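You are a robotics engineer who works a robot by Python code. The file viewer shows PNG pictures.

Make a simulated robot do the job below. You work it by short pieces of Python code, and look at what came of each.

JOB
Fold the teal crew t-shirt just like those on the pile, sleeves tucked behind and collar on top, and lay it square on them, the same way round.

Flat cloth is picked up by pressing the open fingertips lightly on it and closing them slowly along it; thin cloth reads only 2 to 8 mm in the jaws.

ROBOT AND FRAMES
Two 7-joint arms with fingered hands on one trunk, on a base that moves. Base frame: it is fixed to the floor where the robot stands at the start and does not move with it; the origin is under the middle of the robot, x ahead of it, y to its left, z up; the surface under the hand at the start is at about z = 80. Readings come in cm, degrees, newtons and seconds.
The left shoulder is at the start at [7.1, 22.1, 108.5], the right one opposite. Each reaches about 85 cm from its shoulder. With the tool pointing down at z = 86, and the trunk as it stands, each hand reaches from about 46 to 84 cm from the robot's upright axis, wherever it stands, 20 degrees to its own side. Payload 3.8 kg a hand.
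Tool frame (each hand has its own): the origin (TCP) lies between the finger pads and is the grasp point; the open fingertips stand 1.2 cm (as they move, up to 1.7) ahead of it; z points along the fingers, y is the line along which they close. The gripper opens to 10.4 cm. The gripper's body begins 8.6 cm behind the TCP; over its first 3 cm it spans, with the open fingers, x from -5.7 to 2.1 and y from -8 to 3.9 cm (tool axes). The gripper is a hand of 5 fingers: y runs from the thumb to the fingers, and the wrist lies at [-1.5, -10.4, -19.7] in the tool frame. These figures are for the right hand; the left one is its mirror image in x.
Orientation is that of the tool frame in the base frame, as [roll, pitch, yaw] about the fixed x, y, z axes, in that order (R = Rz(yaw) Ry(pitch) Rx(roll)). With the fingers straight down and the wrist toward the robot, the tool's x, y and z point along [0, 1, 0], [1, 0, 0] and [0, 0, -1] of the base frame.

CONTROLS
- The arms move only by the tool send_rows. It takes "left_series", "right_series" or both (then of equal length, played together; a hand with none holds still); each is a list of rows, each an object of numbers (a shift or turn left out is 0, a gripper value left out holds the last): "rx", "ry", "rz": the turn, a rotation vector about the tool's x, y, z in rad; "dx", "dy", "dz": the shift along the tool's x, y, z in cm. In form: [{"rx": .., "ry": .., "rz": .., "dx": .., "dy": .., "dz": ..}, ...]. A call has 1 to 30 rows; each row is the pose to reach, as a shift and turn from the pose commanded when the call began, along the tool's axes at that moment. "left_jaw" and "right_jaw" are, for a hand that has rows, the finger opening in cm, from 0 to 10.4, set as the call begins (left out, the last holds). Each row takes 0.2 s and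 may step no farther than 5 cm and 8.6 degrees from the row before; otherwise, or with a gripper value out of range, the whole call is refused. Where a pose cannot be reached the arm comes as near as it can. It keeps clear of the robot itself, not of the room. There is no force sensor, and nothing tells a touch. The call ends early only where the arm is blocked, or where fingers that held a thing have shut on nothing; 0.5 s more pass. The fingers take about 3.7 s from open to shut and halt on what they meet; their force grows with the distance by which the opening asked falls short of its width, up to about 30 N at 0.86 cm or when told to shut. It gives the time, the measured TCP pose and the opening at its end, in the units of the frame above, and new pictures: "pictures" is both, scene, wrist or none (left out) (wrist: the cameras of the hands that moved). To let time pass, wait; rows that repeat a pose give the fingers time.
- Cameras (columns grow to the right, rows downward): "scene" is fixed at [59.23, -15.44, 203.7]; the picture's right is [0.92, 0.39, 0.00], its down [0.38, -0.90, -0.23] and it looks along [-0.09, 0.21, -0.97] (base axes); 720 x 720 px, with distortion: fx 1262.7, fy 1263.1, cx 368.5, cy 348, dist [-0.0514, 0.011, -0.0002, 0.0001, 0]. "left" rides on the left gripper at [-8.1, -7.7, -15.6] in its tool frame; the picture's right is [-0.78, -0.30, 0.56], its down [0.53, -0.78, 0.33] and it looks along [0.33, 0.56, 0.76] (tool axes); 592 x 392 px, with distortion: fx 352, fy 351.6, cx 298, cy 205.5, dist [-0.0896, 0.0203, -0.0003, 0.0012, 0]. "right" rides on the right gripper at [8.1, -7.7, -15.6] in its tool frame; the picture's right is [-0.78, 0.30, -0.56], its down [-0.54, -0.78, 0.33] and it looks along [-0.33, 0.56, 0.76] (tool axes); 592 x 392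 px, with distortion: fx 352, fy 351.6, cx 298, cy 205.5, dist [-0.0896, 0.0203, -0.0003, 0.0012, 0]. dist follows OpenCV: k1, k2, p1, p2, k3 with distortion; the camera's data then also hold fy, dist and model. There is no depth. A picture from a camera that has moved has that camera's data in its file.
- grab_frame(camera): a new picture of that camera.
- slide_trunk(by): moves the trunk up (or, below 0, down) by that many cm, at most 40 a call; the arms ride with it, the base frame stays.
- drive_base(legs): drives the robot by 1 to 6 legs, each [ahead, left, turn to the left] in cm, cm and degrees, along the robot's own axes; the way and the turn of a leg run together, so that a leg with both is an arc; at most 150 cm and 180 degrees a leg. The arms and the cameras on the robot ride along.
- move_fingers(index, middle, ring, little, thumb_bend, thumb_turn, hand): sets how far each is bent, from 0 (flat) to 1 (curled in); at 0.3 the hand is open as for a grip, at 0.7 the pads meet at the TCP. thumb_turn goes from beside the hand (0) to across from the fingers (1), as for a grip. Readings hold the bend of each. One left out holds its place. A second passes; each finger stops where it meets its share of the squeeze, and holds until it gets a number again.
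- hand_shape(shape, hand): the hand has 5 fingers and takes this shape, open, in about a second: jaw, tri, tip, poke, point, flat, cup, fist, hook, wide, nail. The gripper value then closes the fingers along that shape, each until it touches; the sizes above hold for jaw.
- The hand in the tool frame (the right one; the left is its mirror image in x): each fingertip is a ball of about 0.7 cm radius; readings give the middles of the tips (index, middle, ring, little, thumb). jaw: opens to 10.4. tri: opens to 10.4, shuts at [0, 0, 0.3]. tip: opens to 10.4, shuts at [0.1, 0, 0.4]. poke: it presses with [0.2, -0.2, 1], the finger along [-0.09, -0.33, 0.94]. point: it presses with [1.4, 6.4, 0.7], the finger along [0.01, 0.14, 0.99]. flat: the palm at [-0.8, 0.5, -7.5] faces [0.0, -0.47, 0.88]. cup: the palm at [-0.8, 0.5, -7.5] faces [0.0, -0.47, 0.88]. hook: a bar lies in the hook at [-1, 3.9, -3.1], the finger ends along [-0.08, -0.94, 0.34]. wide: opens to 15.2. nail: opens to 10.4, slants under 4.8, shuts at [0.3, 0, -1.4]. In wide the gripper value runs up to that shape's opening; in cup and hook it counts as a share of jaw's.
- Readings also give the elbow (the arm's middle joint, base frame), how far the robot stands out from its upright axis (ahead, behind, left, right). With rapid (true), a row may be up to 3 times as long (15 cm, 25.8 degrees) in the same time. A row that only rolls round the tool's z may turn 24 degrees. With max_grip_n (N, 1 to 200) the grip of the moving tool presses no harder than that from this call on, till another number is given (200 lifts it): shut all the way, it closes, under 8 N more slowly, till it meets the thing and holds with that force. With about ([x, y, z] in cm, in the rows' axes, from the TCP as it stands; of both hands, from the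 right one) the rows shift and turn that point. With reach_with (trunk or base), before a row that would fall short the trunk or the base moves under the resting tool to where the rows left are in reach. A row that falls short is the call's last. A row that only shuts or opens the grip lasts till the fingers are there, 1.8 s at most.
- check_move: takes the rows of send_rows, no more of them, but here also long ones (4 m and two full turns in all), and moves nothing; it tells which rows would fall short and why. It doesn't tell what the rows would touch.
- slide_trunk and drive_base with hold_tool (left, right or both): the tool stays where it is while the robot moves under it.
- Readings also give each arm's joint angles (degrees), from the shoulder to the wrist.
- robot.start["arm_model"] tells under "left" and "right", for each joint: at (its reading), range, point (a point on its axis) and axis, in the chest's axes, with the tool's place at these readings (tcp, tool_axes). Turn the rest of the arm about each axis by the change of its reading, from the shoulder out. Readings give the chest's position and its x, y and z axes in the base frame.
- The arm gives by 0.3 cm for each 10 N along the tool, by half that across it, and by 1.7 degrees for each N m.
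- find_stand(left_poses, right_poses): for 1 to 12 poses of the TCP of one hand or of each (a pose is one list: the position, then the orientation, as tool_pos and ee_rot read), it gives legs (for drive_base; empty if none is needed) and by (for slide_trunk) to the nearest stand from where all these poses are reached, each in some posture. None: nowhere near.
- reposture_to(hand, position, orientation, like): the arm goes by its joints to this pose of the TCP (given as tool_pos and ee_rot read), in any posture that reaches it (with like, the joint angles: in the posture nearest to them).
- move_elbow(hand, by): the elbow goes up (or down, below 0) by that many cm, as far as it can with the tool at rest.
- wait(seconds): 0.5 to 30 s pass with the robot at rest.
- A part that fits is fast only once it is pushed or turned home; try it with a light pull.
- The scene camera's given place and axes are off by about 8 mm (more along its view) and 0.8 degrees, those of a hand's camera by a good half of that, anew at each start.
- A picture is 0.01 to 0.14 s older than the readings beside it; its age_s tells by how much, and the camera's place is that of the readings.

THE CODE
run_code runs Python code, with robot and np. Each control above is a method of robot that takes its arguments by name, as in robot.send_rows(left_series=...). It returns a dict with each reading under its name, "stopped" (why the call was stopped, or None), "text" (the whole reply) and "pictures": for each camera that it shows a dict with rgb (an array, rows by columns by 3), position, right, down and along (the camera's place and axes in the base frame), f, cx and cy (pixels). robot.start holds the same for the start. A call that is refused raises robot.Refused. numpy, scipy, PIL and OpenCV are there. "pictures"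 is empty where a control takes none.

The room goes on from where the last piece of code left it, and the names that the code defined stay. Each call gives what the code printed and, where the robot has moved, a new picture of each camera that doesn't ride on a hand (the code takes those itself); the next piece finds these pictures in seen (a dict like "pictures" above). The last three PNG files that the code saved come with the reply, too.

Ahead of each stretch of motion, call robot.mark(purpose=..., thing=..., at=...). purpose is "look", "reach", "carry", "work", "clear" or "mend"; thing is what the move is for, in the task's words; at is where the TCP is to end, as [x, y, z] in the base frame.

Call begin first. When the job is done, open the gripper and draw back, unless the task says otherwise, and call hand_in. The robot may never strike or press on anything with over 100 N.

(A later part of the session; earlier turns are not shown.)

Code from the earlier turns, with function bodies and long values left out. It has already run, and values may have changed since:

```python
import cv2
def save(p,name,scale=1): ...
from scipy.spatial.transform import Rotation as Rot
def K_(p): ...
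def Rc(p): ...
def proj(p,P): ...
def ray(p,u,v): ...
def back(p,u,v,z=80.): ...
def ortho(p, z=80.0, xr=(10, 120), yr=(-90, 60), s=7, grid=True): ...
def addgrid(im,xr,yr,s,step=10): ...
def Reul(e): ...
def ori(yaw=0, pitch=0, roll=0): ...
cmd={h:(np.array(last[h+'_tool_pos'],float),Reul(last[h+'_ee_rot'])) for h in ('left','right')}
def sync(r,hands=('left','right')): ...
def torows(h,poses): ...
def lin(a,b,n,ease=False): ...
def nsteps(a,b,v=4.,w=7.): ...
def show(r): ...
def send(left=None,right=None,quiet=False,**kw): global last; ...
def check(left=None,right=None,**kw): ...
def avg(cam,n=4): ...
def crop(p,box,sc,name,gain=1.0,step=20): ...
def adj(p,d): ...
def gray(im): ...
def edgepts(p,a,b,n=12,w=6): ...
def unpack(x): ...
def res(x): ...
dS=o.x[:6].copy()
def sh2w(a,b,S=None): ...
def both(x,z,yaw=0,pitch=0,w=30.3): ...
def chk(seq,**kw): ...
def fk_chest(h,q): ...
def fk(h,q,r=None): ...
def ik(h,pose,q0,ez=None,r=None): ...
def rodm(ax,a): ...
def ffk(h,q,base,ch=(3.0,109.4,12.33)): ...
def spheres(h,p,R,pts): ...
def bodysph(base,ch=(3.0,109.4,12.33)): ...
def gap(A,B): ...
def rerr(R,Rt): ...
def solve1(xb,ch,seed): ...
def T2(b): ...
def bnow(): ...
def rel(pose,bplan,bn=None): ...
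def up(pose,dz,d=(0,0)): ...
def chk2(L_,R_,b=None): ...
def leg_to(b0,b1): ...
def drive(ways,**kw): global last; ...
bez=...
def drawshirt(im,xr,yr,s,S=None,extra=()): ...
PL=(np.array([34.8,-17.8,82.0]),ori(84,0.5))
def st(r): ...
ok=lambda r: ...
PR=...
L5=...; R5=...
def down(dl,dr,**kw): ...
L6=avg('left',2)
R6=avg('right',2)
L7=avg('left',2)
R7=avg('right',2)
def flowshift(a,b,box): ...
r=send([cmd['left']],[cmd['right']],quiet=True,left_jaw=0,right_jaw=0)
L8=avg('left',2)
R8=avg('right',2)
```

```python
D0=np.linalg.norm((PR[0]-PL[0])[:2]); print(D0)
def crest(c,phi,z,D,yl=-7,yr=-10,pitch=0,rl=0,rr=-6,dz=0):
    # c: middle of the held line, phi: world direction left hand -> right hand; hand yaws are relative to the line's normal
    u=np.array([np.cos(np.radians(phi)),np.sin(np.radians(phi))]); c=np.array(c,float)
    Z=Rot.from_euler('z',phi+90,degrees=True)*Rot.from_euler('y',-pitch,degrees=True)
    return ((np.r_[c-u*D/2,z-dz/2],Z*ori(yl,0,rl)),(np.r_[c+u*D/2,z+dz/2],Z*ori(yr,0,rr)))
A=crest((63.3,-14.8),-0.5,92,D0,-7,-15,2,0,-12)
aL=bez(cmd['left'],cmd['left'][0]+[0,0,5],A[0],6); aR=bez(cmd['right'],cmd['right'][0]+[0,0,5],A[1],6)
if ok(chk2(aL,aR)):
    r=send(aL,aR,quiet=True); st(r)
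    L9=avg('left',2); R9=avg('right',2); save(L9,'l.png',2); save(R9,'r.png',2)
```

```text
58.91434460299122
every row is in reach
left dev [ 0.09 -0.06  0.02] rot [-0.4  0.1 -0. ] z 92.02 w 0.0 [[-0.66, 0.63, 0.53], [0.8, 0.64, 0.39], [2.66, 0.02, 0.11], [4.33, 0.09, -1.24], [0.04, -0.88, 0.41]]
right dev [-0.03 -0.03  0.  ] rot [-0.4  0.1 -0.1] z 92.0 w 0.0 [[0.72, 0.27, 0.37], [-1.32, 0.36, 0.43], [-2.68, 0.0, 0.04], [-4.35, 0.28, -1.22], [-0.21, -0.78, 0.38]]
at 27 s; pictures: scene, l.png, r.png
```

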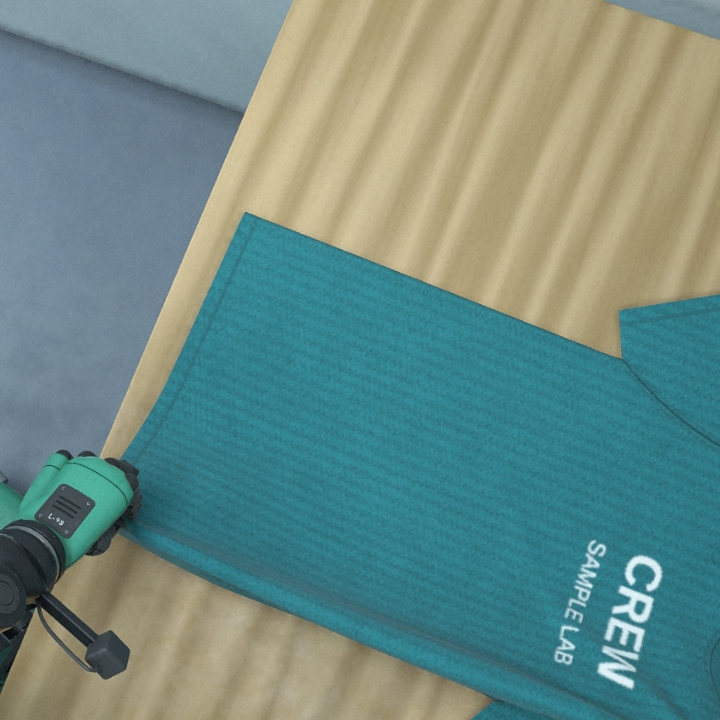

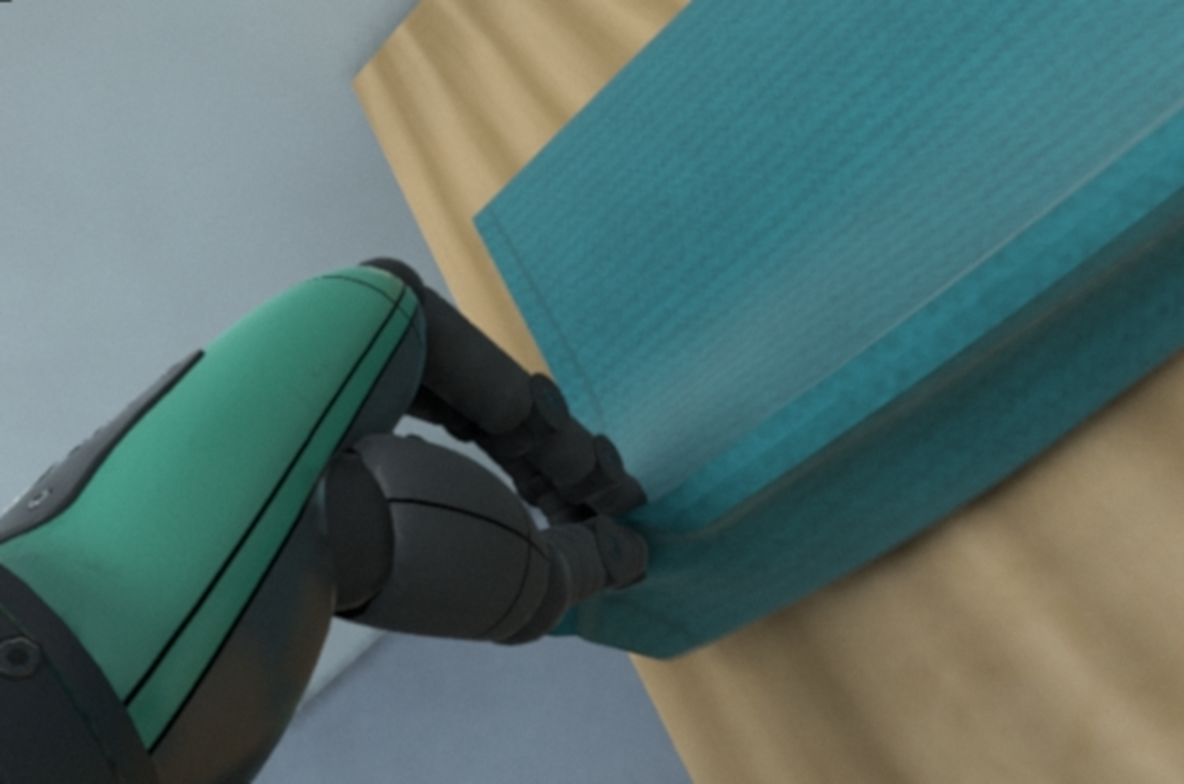

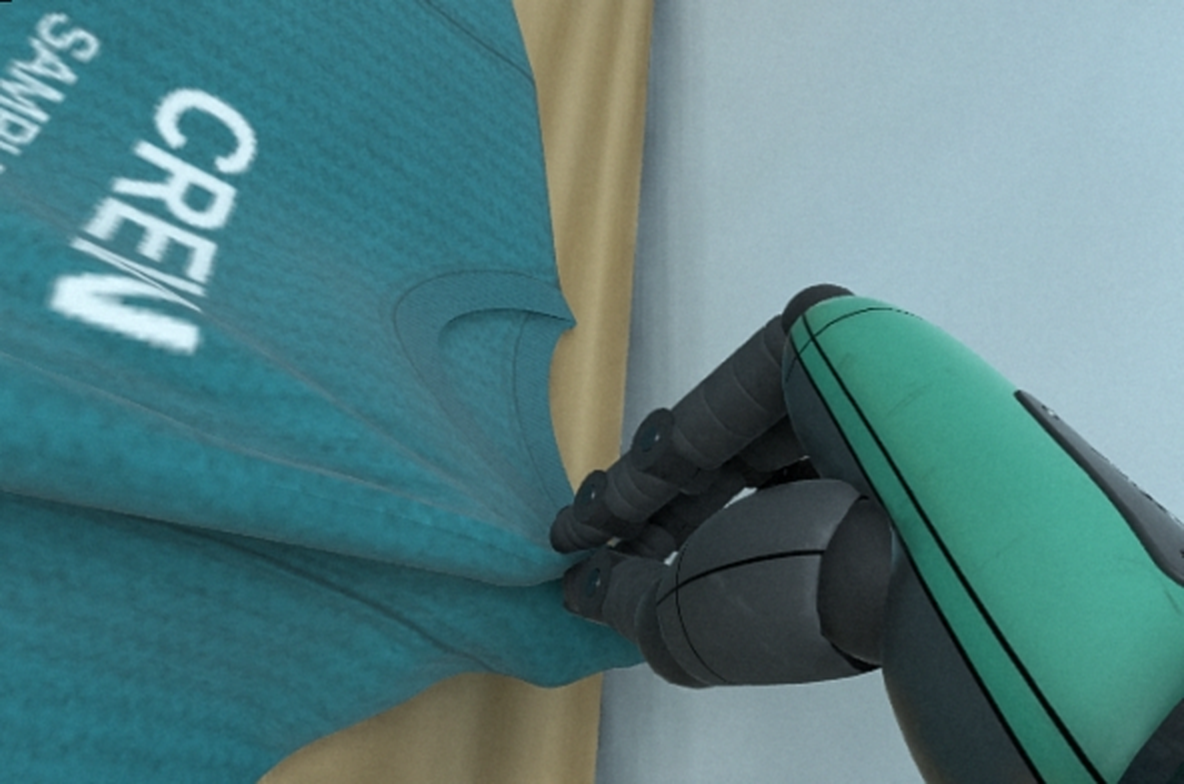

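```python
def crestpath(keys,n,ease=True):
    # keys: list of parameter vectors (cx,cy,phi,z,D,yl,yr,pitch,rl,rr); bezier through first and last
    from scipy.special import comb
    K=np.array(keys,float); m=len(K)-1; Lp=[];Rp=[]
    for i in range(1,n+1):
        t=i/n
        if ease: t=0.5*t+0.5*(3*t*t-2*t**3)
        v=sum(comb(m,k)*t**k*(1-t)**(m-k)*K[k] for k in range(m+1))
        a,b=crest(v[:2],*v[2:]); Lp.append(a); Rp.append(b)
    return Lp,Rp
def steps(h,P):
    prev=cmd[h]; d=[];w=[]
    for p in P: d.append(np.linalg.norm(p[0]-prev[0])); w.append(np.degrees((prev[1].inv()*p[1]).magnitude())); prev=p
    return round(max(d),2),round(max(w),2)
k0=[63.3,-14.8,-0.5,92,D0,-7,-15,2,0,-12]
b=bnow(); ce=b[:2]+56*np.array([np.cos(np.radians(b[2])),np.sin(np.radians(b[2]))])
for pt in (25,35):
    k2=[*ce,b[2]-90,125,D0,-7,-10,pt,0,-5]
    aL,aR=crestpath([k0,[56,-3,-6,116,D0,-7,-13,pt*.5,0,-10],k2],22); print(steps('left',aL),steps('right',aR)); chk2(aL,aR)
```

```text
(np.float64(3.44), np.float64(1.82)) (np.float64(3.07), np.float64(1.67))
every row is in reach
(np.float64(3.44), np.float64(2.25)) (np.float64(3.07), np.float64(2.15))
every row is in reach
at 27 s; pictures: scene
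```

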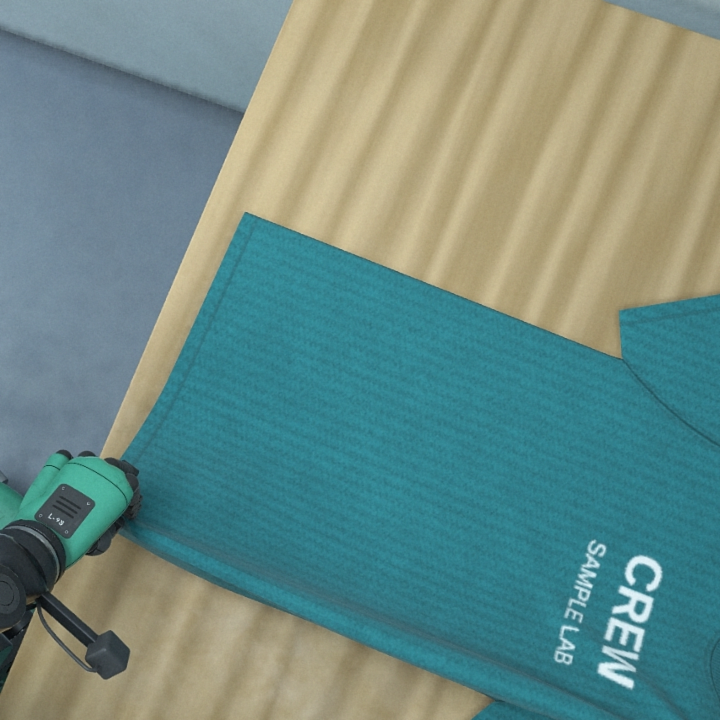

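```python
k1=[51,-4,-7,117,D0,-7,-12,15,0,-9]
aL,aR=crestpath([k0,[58,-8,-3,107,D0,-7,-14,8,0,-11],k1],12); print(steps('left',aL),steps('right',aR))
if ok(chk2(aL,aR)):
    r=send(aL,aR,quiet=True); st(r)
    if not r['stopped']:
        r=robot.slide_trunk(by=18); last=r; sync(r); show(r); print(r['chest axes'])
    L9=avg('left',2); R9=avg('right',2); save(L9,'l.png',2); save(R9,'r.png',2)
```

```text
(np.float64(3.28), np.float64(1.52)) (np.float64(3.04), np.float64(1.49))
every row is in reach
left dev [ 0.01 -0.01 -0.01] rot [-0.2 -0.1  0.2] z 116.99 w 0.0 [[-0.66, 0.63, 0.53], [0.8, 0.64, 0.39], [2.66, 0.02, 0.11], [4.33, 0.09, -1.24], [-0.11, -0.83, 0.4]]
right dev [ 0.01  0.01 -0.06] rot [-0.1 -0.2 -0. ] z 116.94 w 0.0 [[0.71, 0.16, 0.43], [-1.32, 0.36, 0.43], [-2.68, 0.0, 0.04], [-4.35, 0.28, -1.22], [-0.3, -0.8, 0.33]]
stopped None
time_s 33.1
left_tool_pos [21.93, -0.33, 134.82]
left_ee_rot [165.0, -2.0, 166.4]
left_gripper_width 0.0
left_joint angles [107.6, 18.6, -65.0, 104.3, 56.4, -114.5, 75.2]
left_elbow [-10.4, -4.88, 136.79]
right_tool_pos [80.33, -7.5, 134.72]
right_ee_rot [165.2, 5.6, 159.2]
right_gripper_width 0.0
right_joint angles [91.2, 47.9, -18.0, 47.4, 45.4, -84.9, -24.8]
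right_elbow [54.4, -36.99, 130.52]
robot x, y, heading [6.16, -42.14, 69.0]
trunk travel left (down, up) [-35.0, 10.6]
chest position [5.49, -44.17, 127.96]
[[0.3581, 0.9331, -0.0321], [-0.9336, 0.3583, 0.0003], [0.0118, 0.0299, 0.9995]]
at 34 s; pictures: scene, l.png, r.png
```

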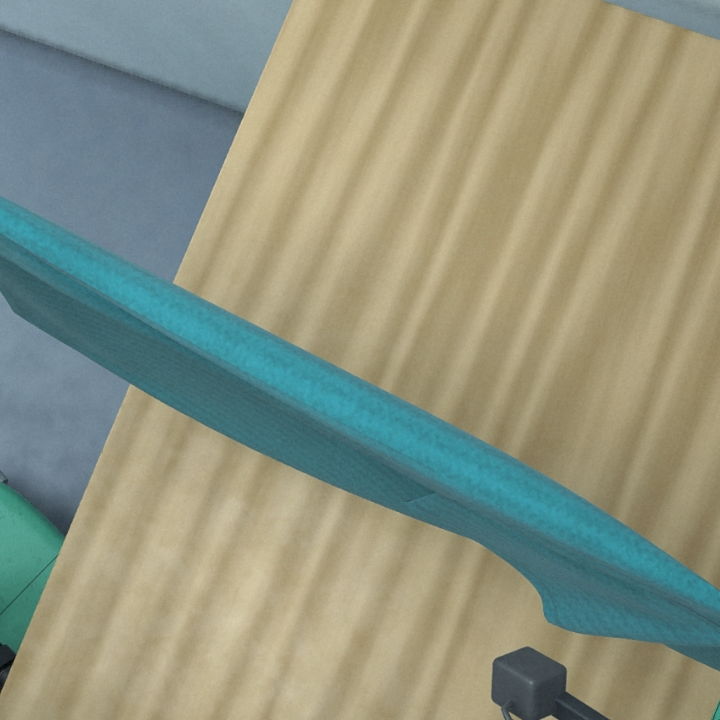

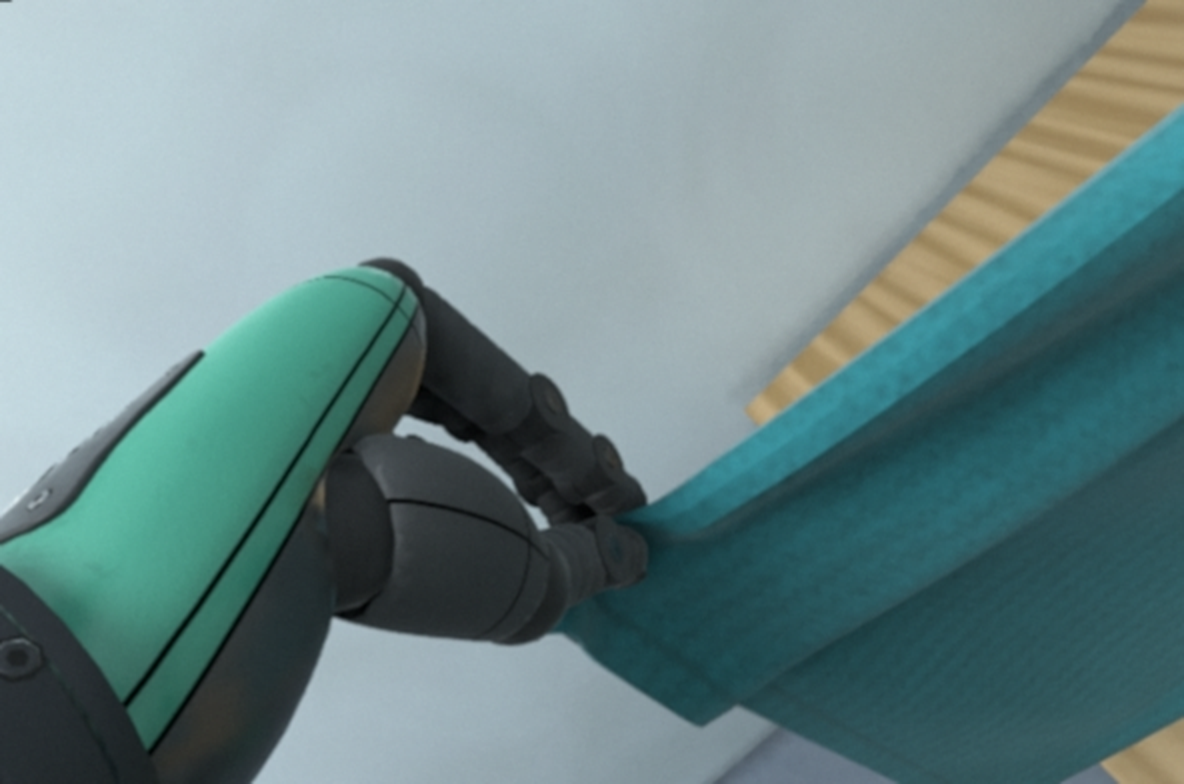

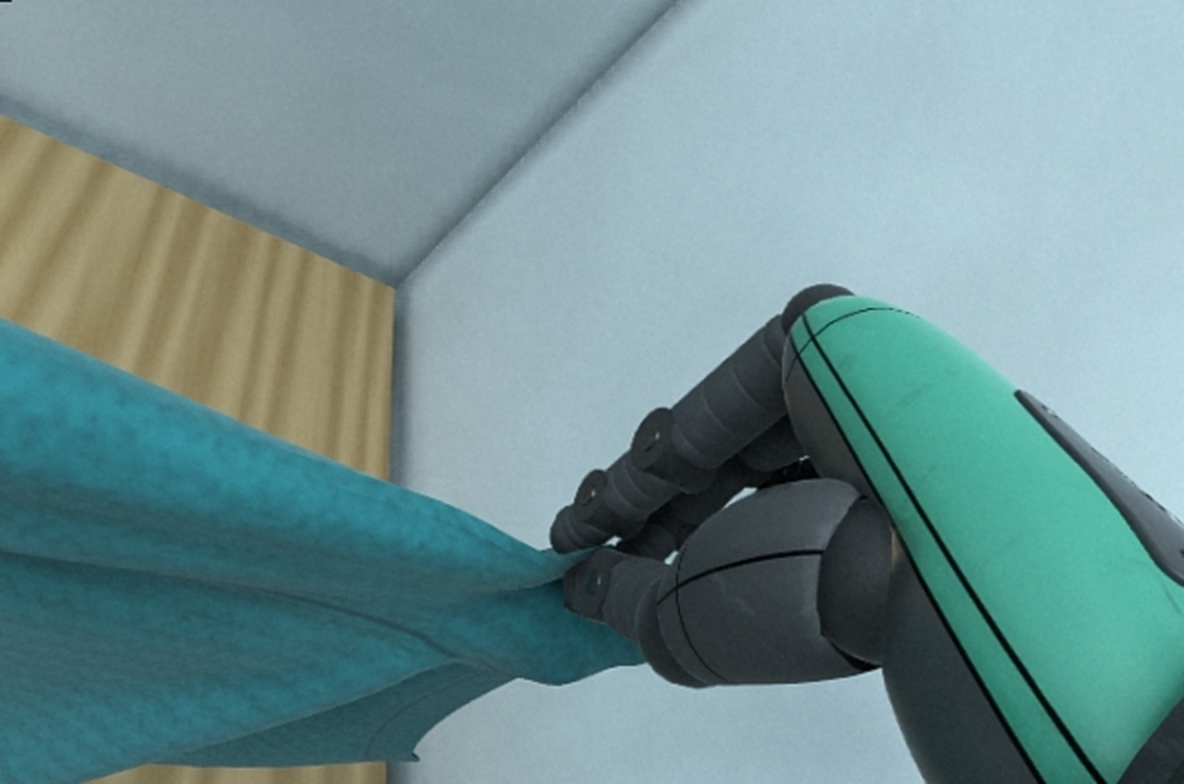

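```python
def onplane(p,u,v,P0,n):
    d=ray(p,u,v); o=np.array(p['position']); return o+d*((P0-o)@n)/(d@n)
A_,B_=cmd['left'][0],cmd['right'][0]; u_=(B_-A_)/np.linalg.norm(B_-A_); n_=np.cross([0,0,1],u_)
def lc(P): return np.round([(P-A_)@u_,(P-A_)@n_,P[2]-A_[2]],1)
for off in (0,1.5):
    print('L sil',[lc(onplane(L9,u/2,v/2,A_+n_*off,n_)).tolist() for u,v in((660,498),(800,405),(1000,255),(1180,108))])
    print('R sil',[lc(onplane(R9,u/2,v/2,A_+n_*off,n_)).tolist() for u,v in((540,545),(400,485),(200,405),(3,322))])
print('flap corner',lc(onplane(L9,702/2,725/2,A_-n_*1.5,n_)))
S9=adj(avg('scene',2),dS)
print('scene',[lc(onplane(S9,u,v,A_,n_)).tolist() for u,v in((15,313),(478,540),(546,621))])
for xb,x0,x1,pe in ((6,87,33,20),(6,85,33,30),(6,85,35,30),(4,84,33,30)):
    bp=(xb,-22,0); print('==',xb,x0,x1,pe)
    ks=[[60,-22,-90,138,D0,-7,-10,35,0,-5],[x0,-22,-90,136,D0,-7,-10,58,0,-5],[x0-10,-22,-90,128,D0,-7,-10,50,0,-5],[(x0+x1)/2,-22,-90,108,D0,-7,-10,35,0,-5],[x1+10,-22,-90,90,D0,-7,-10,pe,0,-5],[x1,-22,-90,82.5,D0,-7,-10,pe,0,-5]]
    PP=[crest(k[:2],*k[2:]) for k in ks]; chk2([p[0] for p in PP],[p[1] for p in PP],bp)
```

```text
L sil [[2.0, 0.0, -0.2], [6.3, -0.0, -0.6], [12.1, -0.0, -0.9], [17.1, -0.0, -0.8]]
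R sil [[58.0, 0.0, -1.3], [53.5, -0.0, -1.1], [48.8, 0.0, -1.1], [45.2, -0.0, -1.1]]
L sil [[1.4, 1.5, -1.7], [6.2, 1.5, -2.3], [12.7, 1.5, -2.5], [18.2, 1.5, -2.4]]
R sil [[59.9, 1.5, -3.5], [54.6, 1.5, -3.3], [49.1, 1.5, -3.3], [44.9, 1.5, -3.3]]
flap corner [-3.3 -1.5 -8.7]
scene [[-12.7, 0.0, -66.0], [43.0, 0.0, -36.8], [56.0, -0.0, -80.1]]
== 6 87 33 20
every row is in reach
== 6 85 33 30
every row is in reach
== 6 85 35 30
every row is in reach
== 4 84 33 30
every row is in reach
at 34 s; pictures: scene
```

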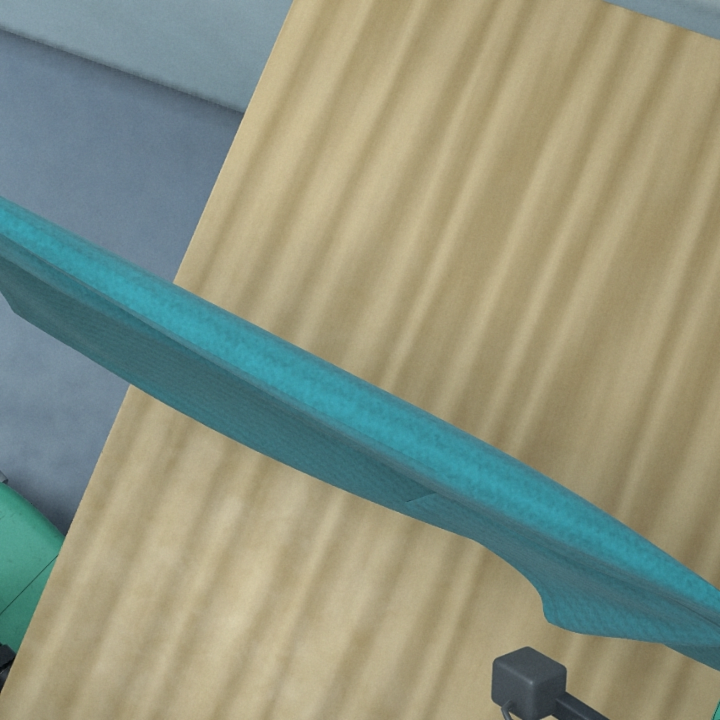

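```python
b=bnow(); ce=b[:2]+58*np.array([np.cos(np.radians(b[2])),np.sin(np.radians(b[2]))])
k1=[51.1,-3.9,-7,134.8,D0,-7,-12,15,0,-9]; k2=[*ce,b[2]-90,138.5,D0,-7,-10,36,0,-5]
aL,aR=crestpath([k1,[40,4,-14,139,D0,-7,-11,28,0,-7],k2],12); print(steps('left',aL),steps('right',aR))
if ok(chk2(aL,aR)):
    r=send(aL,aR,quiet=True); st(r)
    if not r['stopped']:
        r=drive([(5,-22,0)]); st(r)
    L9=avg('left',2); R9=avg('right',2); save(L9,'l.png',2); save(R9,'r.png',2)
```

```text
(np.float64(3.34), np.float64(2.66)) (np.float64(2.89), np.float64(2.58))
every row is in reach
left dev [-0.05 -0.    0.06] rot [-0.1  0.2 -0. ] z 138.56 w 0.0 [[-0.66, 0.63, 0.53], [0.8, 0.64, 0.39], [2.66, 0.02, 0.11], [4.33, 0.09, -1.24], [-0.11, -0.83, 0.4]]
right dev [-0.02 -0.01  0.2 ] rot [-0.2  0.  -0.3] z 138.7 w 0.0 [[0.71, 0.16, 0.43], [-1.32, 0.36, 0.43], [-2.68, 0.0, 0.04], [-4.35, 0.28, -1.22], [-0.3, -0.8, 0.33]]
legs [[11.1, 18.3, -69.0]]
stopped None
time_s 40.9
left_tool_pos [61.81, 9.25, 138.56]
left_ee_rot [144.3, -4.1, 86.0]
left_gripper_width 0.0
left_joint angles [100.2, 67.5, -64.6, 103.5, 61.9, -59.4, 31.2]
left_elbow [18.41, 26.51, 131.1]
right_tool_pos [63.52, -49.62, 138.73]
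right_ee_rot [144.8, -1.7, 80.4]
right_gripper_width 0.0
right_joint angles [69.6, 39.2, -20.4, 105.7, 25.5, -90.6, 30.9]
right_elbow [30.19, -61.02, 121.6]
robot x, y, heading [4.62, -21.68, 1.5]
trunk travel left (down, up) [-35.0, 10.6]
chest position [2.5, -22.04, 127.91]
left dev [0. 0. 0.] rot [0. 0. 0.] z 138.56 w 0.0 [[-0.66, 0.63, 0.53], [0.8, 0.64, 0.39], [2.66, 0.02, 0.11], [4.33, 0.09, -1.24], [-0.11, -0.83, 0.4]]
right dev [0. 0. 0.] rot [0. 0. 0.] z 138.73 w 0.0 [[0.66, 0.27, 0.39], [-1.32, 0.36, 0.43], [-2.68, 0.0, 0.04], [-4.35, 0.28, -1.22], [-0.36, -0.71, 0.32]]
at 42 s; pictures: scene, l.png, r.png
```

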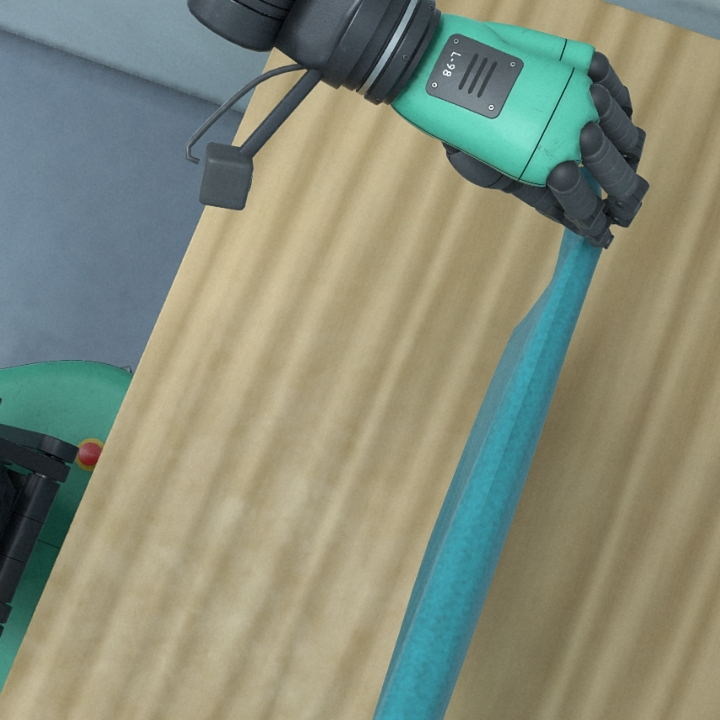

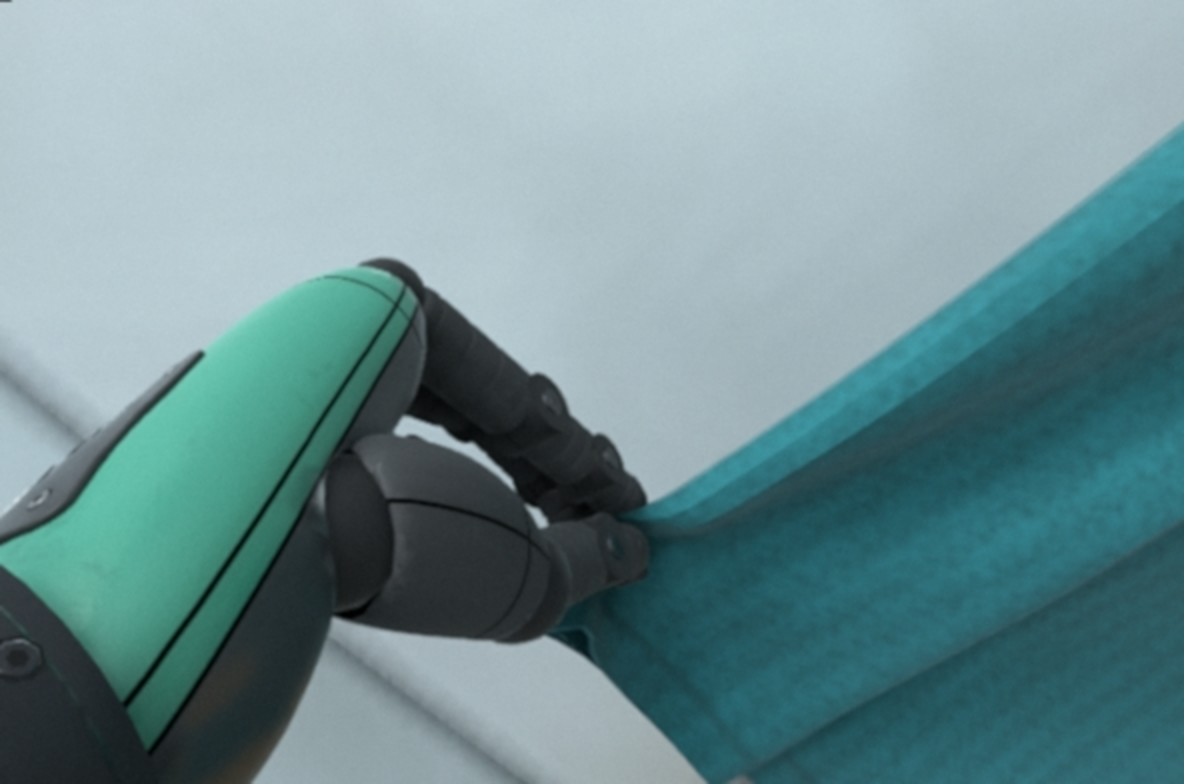

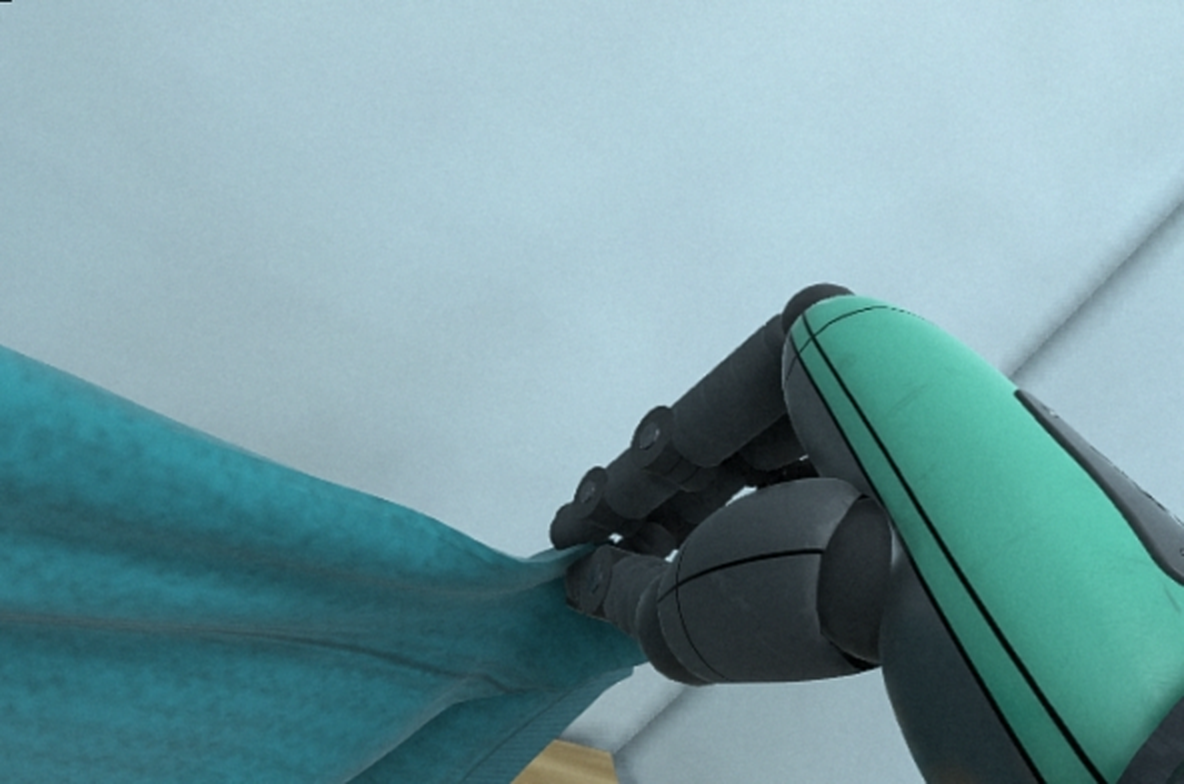

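```python
from scipy.interpolate import PchipInterpolator
def crestspline(keys,v=3.0,n=None,ease=(True,True)):
    K=np.array(keys,float); d=np.r_[0,np.cumsum(np.sqrt((np.diff(K[:,[0,1,3]],axis=0)**2).sum(1)+(np.diff(K[:,7])*.3)**2))]
    f=PchipInterpolator(d,K,axis=0); n=n or int(np.ceil(d[-1]/v))+1
    w=np.ones(n)
    if ease[0]: w[0]=.45; w[1]=.8
    if ease[1]: w[-1]=.4; w[-2]=.7
    ts=np.cumsum(w)/w.sum()*d[-1]; P=[crest(k[:2],*k[2:]) for k in f(ts)]
    return [p[0] for p in P],[p[1] for p in P]
PH=-88.4
def kk(x,z,pt,y=-21.5,D=None): return [x,y,PH,z,D or D0,-7,-11,pt,0,-7]
kA=[62.66,-20.2,-88.35,138.6,D0,-7,-10,36,0,-5]
for x0,pt in ((87.5,56),(86.5,56),(85.5,56),(84.5,56)):
    aL,aR=crestspline([kA,kk(78,138,48),kk(x0,135,pt),kk(x0-2.5,130.5,pt-2),kk(x0-20,112,42)],3.0)
    print(x0,len(aL),steps('left',aL),steps('right',aR))
    if ok(chk2(aL,aR)): break
```

```text
87.5 20 (np.float64(3.67), np.float64(3.03)) (np.float64(3.67), np.float64(3.03))
every row is in reach
at 42 s; pictures: scene
```

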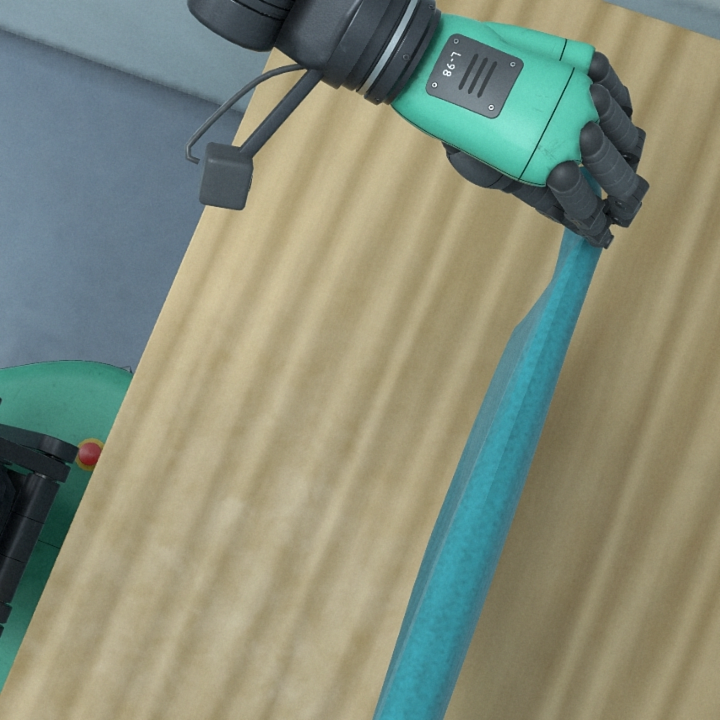

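```python
r=send(aL,aR,quiet=True); st(r); print(r['left_joint angles'],r['right_joint angles'])
L9=avg('left',2); R9=avg('right',2); save(L9,'l.png',2); save(R9,'r.png',2)
```

```text
left dev [-0.03 -0.02  0.  ] rot [-0.1 -0.3 -0. ] z 112.0 w 0.0 [[-0.66, 0.63, 0.53], [0.8, 0.64, 0.39], [2.66, 0.02, 0.11], [4.33, 0.09, -1.24], [-0.11, -0.83, 0.4]]
right dev [-0.01  0.03  0.01] rot [-0.  -0.2  0. ] z 112.01 w 0.0 [[0.66, 0.27, 0.39], [-1.32, 0.36, 0.43], [-2.68, 0.0, 0.04], [-4.35, 0.28, -1.22], [-0.36, -0.71, 0.32]]
[47.0, 64.4, -49.9, 106.7, 7.9, -33.8, 62.1] [27.1, 41.9, -19.8, 107.9, -2.8, -53.5, 51.3]
at 48 s; pictures: scene, l.png, r.png
```

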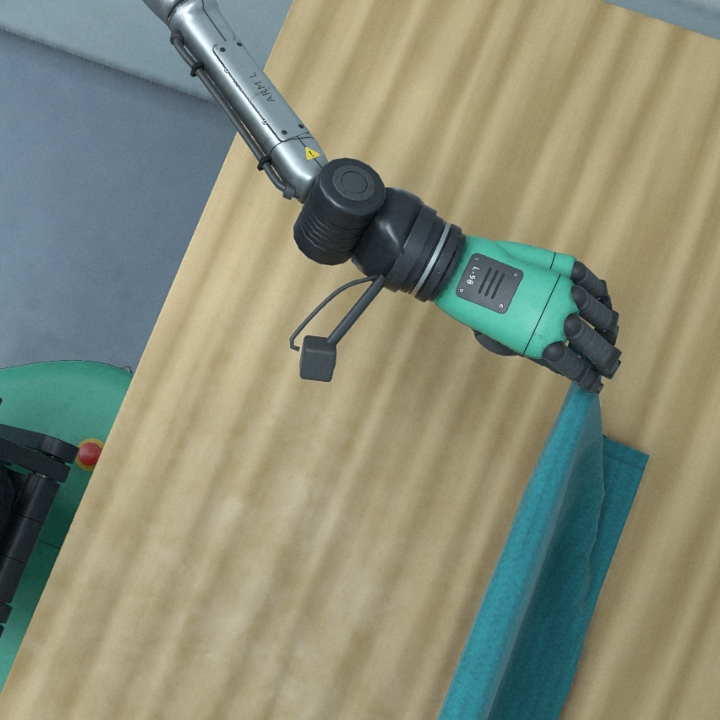

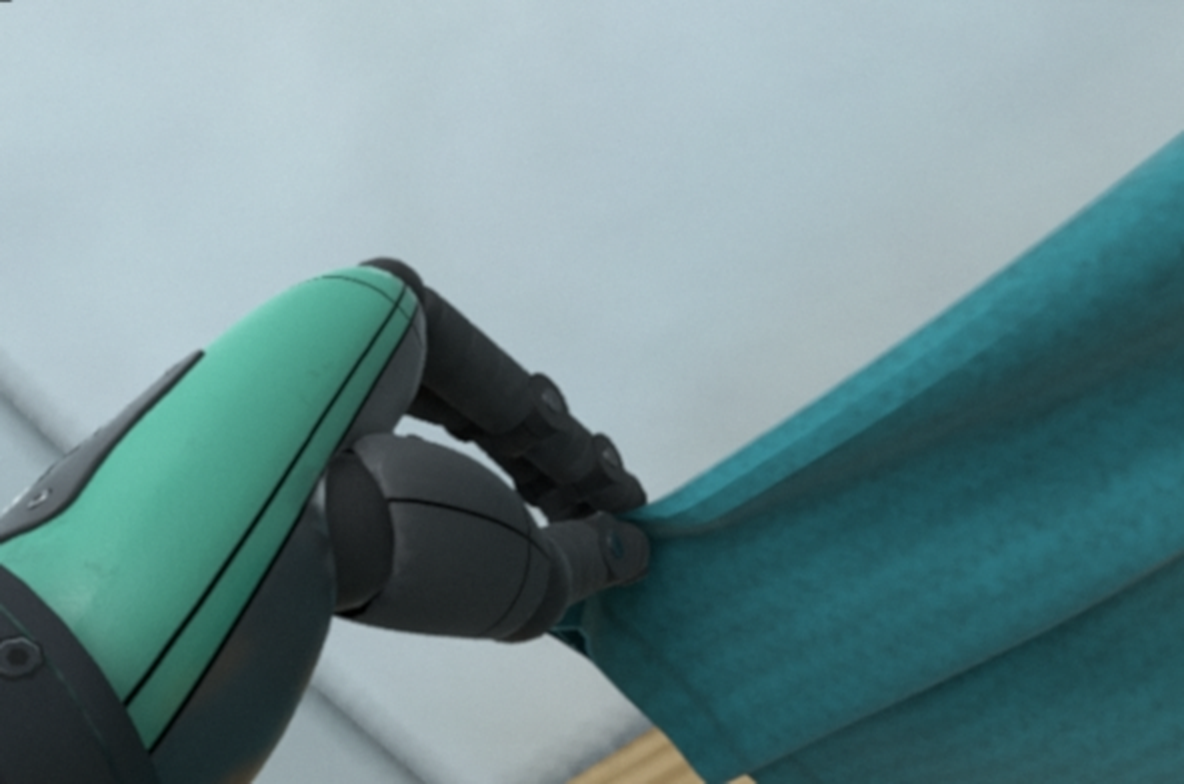

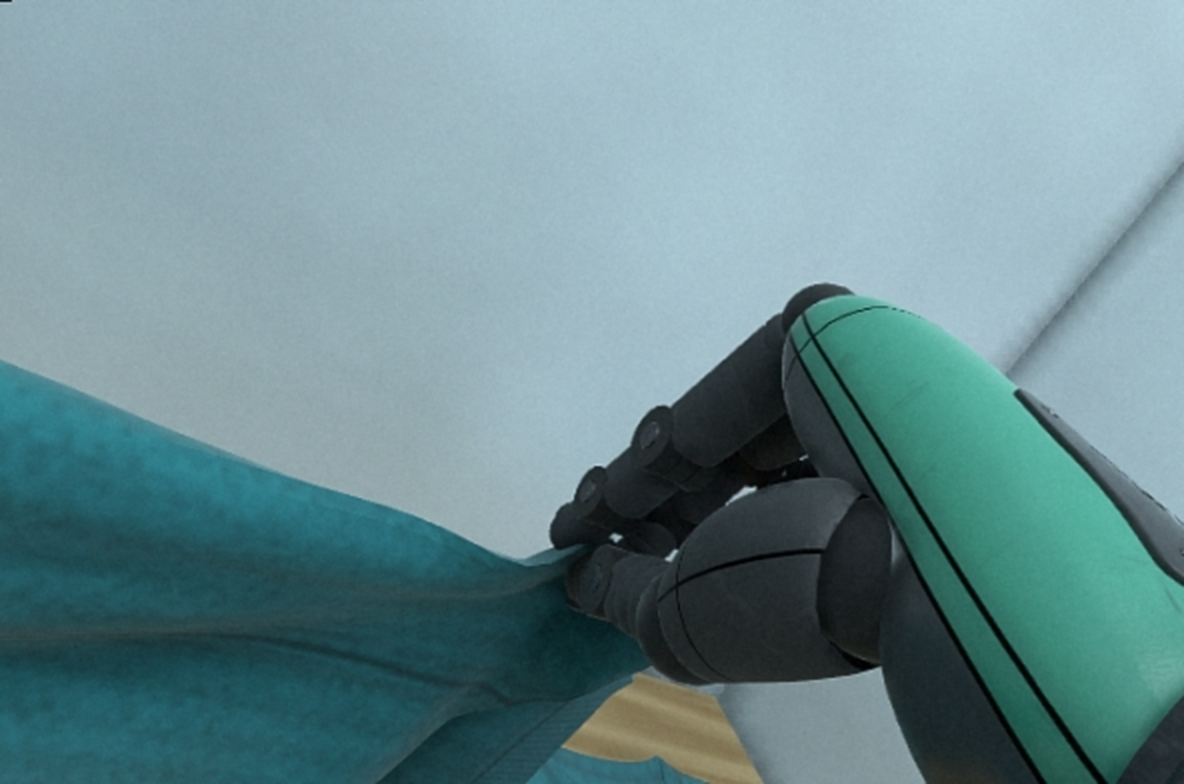

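```python
aL,aR=crestspline([kk(67.5,112,42),kk(58.5,104.5,38),kk(46,93.5,34),kk(37.5,85.5,32),kk(33.3,82.7,31)],2.6)
print(len(aL),steps('left',aL),steps('right',aR))
if ok(chk2(aL,aR)):
    r=send(aL,aR,quiet=True); st(r); print(r['left_joint angles'],r['right_joint angles'])
    L9=avg('left',2); R9=avg('right',2); save(L9,'l.png',2); save(R9,'r.png',2)
```

```text
19 (np.float64(2.62), np.float64(0.92)) (np.float64(2.62), np.float64(0.92))
every row is in reach
left dev [-0.12  0.09  0.05] rot [ 0.1 -0.1  0.1] z 82.75 w 0.0 [[-0.66, 0.63, 0.53], [0.8, 0.64, 0.39], [2.66, 0.02, 0.11], [4.33, 0.09, -1.24], [-0.11, -0.83, 0.4]]
right dev [-0.01  0.03  0.01] rot [-0.2 -0.1 -0.2] z 82.71 w 0.0 [[0.66, 0.27, 0.39], [-1.32, 0.36, 0.43], [-2.68, 0.0, 0.04], [-4.35, 0.28, -1.22], [-0.36, -0.71, 0.32]]
[-5.2, 81.1, -68.6, 121.3, -70.3, -58.0, 129.3] [-52.8, 29.0, -3.9, 123.6, -72.3, -31.1, 99.8]
at 52 s; pictures: scene, l.png, r.png
```

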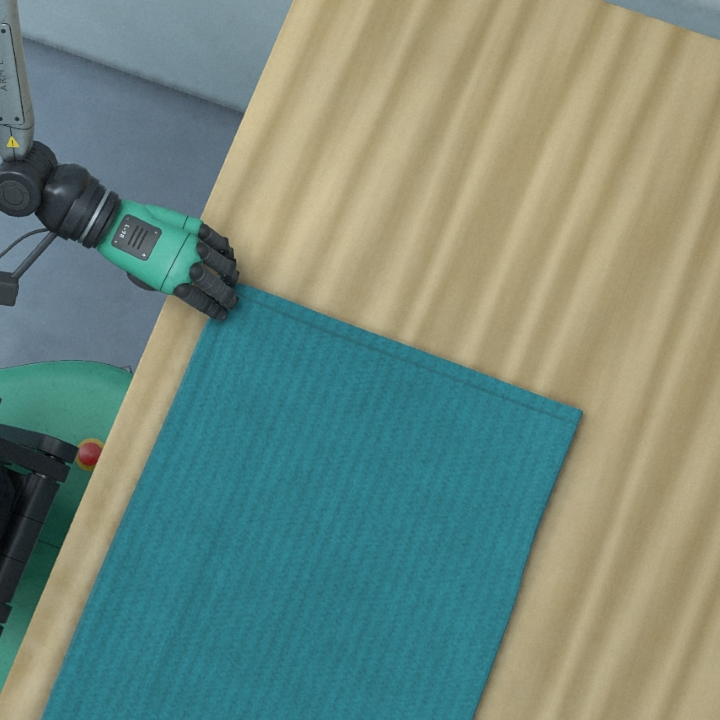

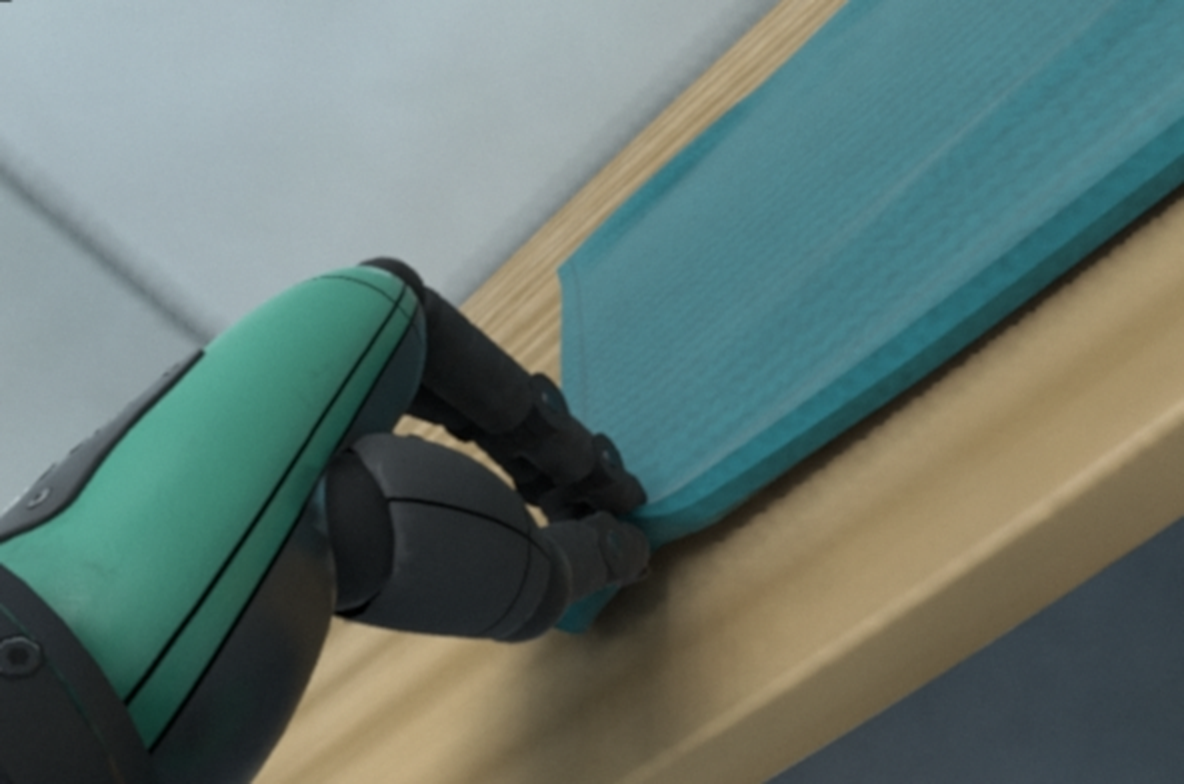

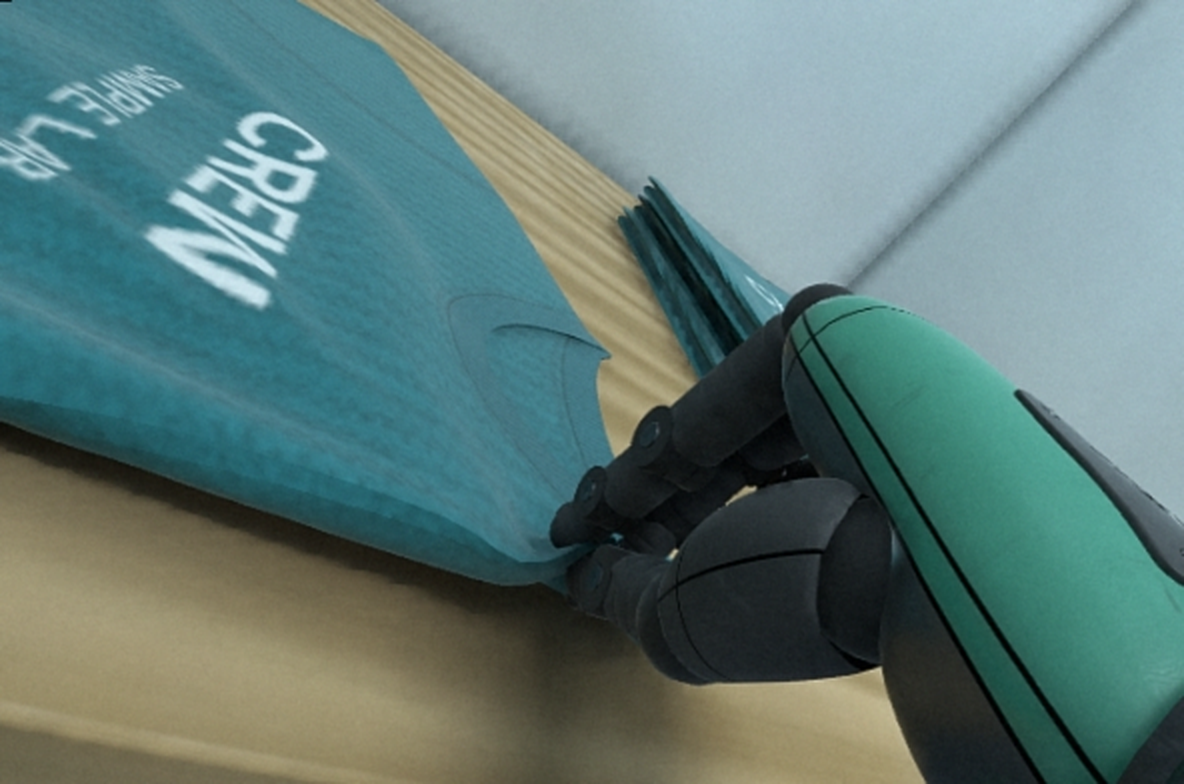

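```python
robot.mark(purpose='clear',thing='the teal crew t-shirt (first fold)',at=[32,-51,88])
offs=[(0,0.1),(-0.1,0.3),(-0.3,0.6),(-0.5,1.0),(-0.8,1.6),(-1.0,2.8),(-1.0,4.4),(-0.6,6.0)]
aL=[up(cmd['left'],dz,(dx,0)) for dx,dz in offs]; aR=[up(cmd['right'],dz,(dx,0)) for dx,dz in offs]
if ok(chk2(aL,aR)):
    r=send(aL,aR,quiet=True,left_jaw=4,right_jaw=4); st(r)
    L9=avg('left',2); R9=avg('right',2); save(L9,'l.png',2); save(R9,'r.png',2)
```

```text
every row is in reach
left dev [-0.03  0.09  0.03] rot [0.1 0.1 0. ] z 88.73 w 4.08 [[-0.59, 2.83, 0.43], [1.1, 2.8, 0.29], [2.81, 2.87, -0.03], [4.16, 2.8, -1.23], [-0.04, -2.79, 0.31]]
right dev [-0.05  0.01  0.01] rot [-0.2  0.  -0.2] z 88.71 w 4.02 [[0.58, 2.66, 0.39], [-1.11, 2.65, 0.43], [-2.79, 2.7, 0.03], [-4.2, 2.91, -1.22], [0.08, -2.8, 0.4]]
at 54 s; pictures: scene, l.png, r.png
```

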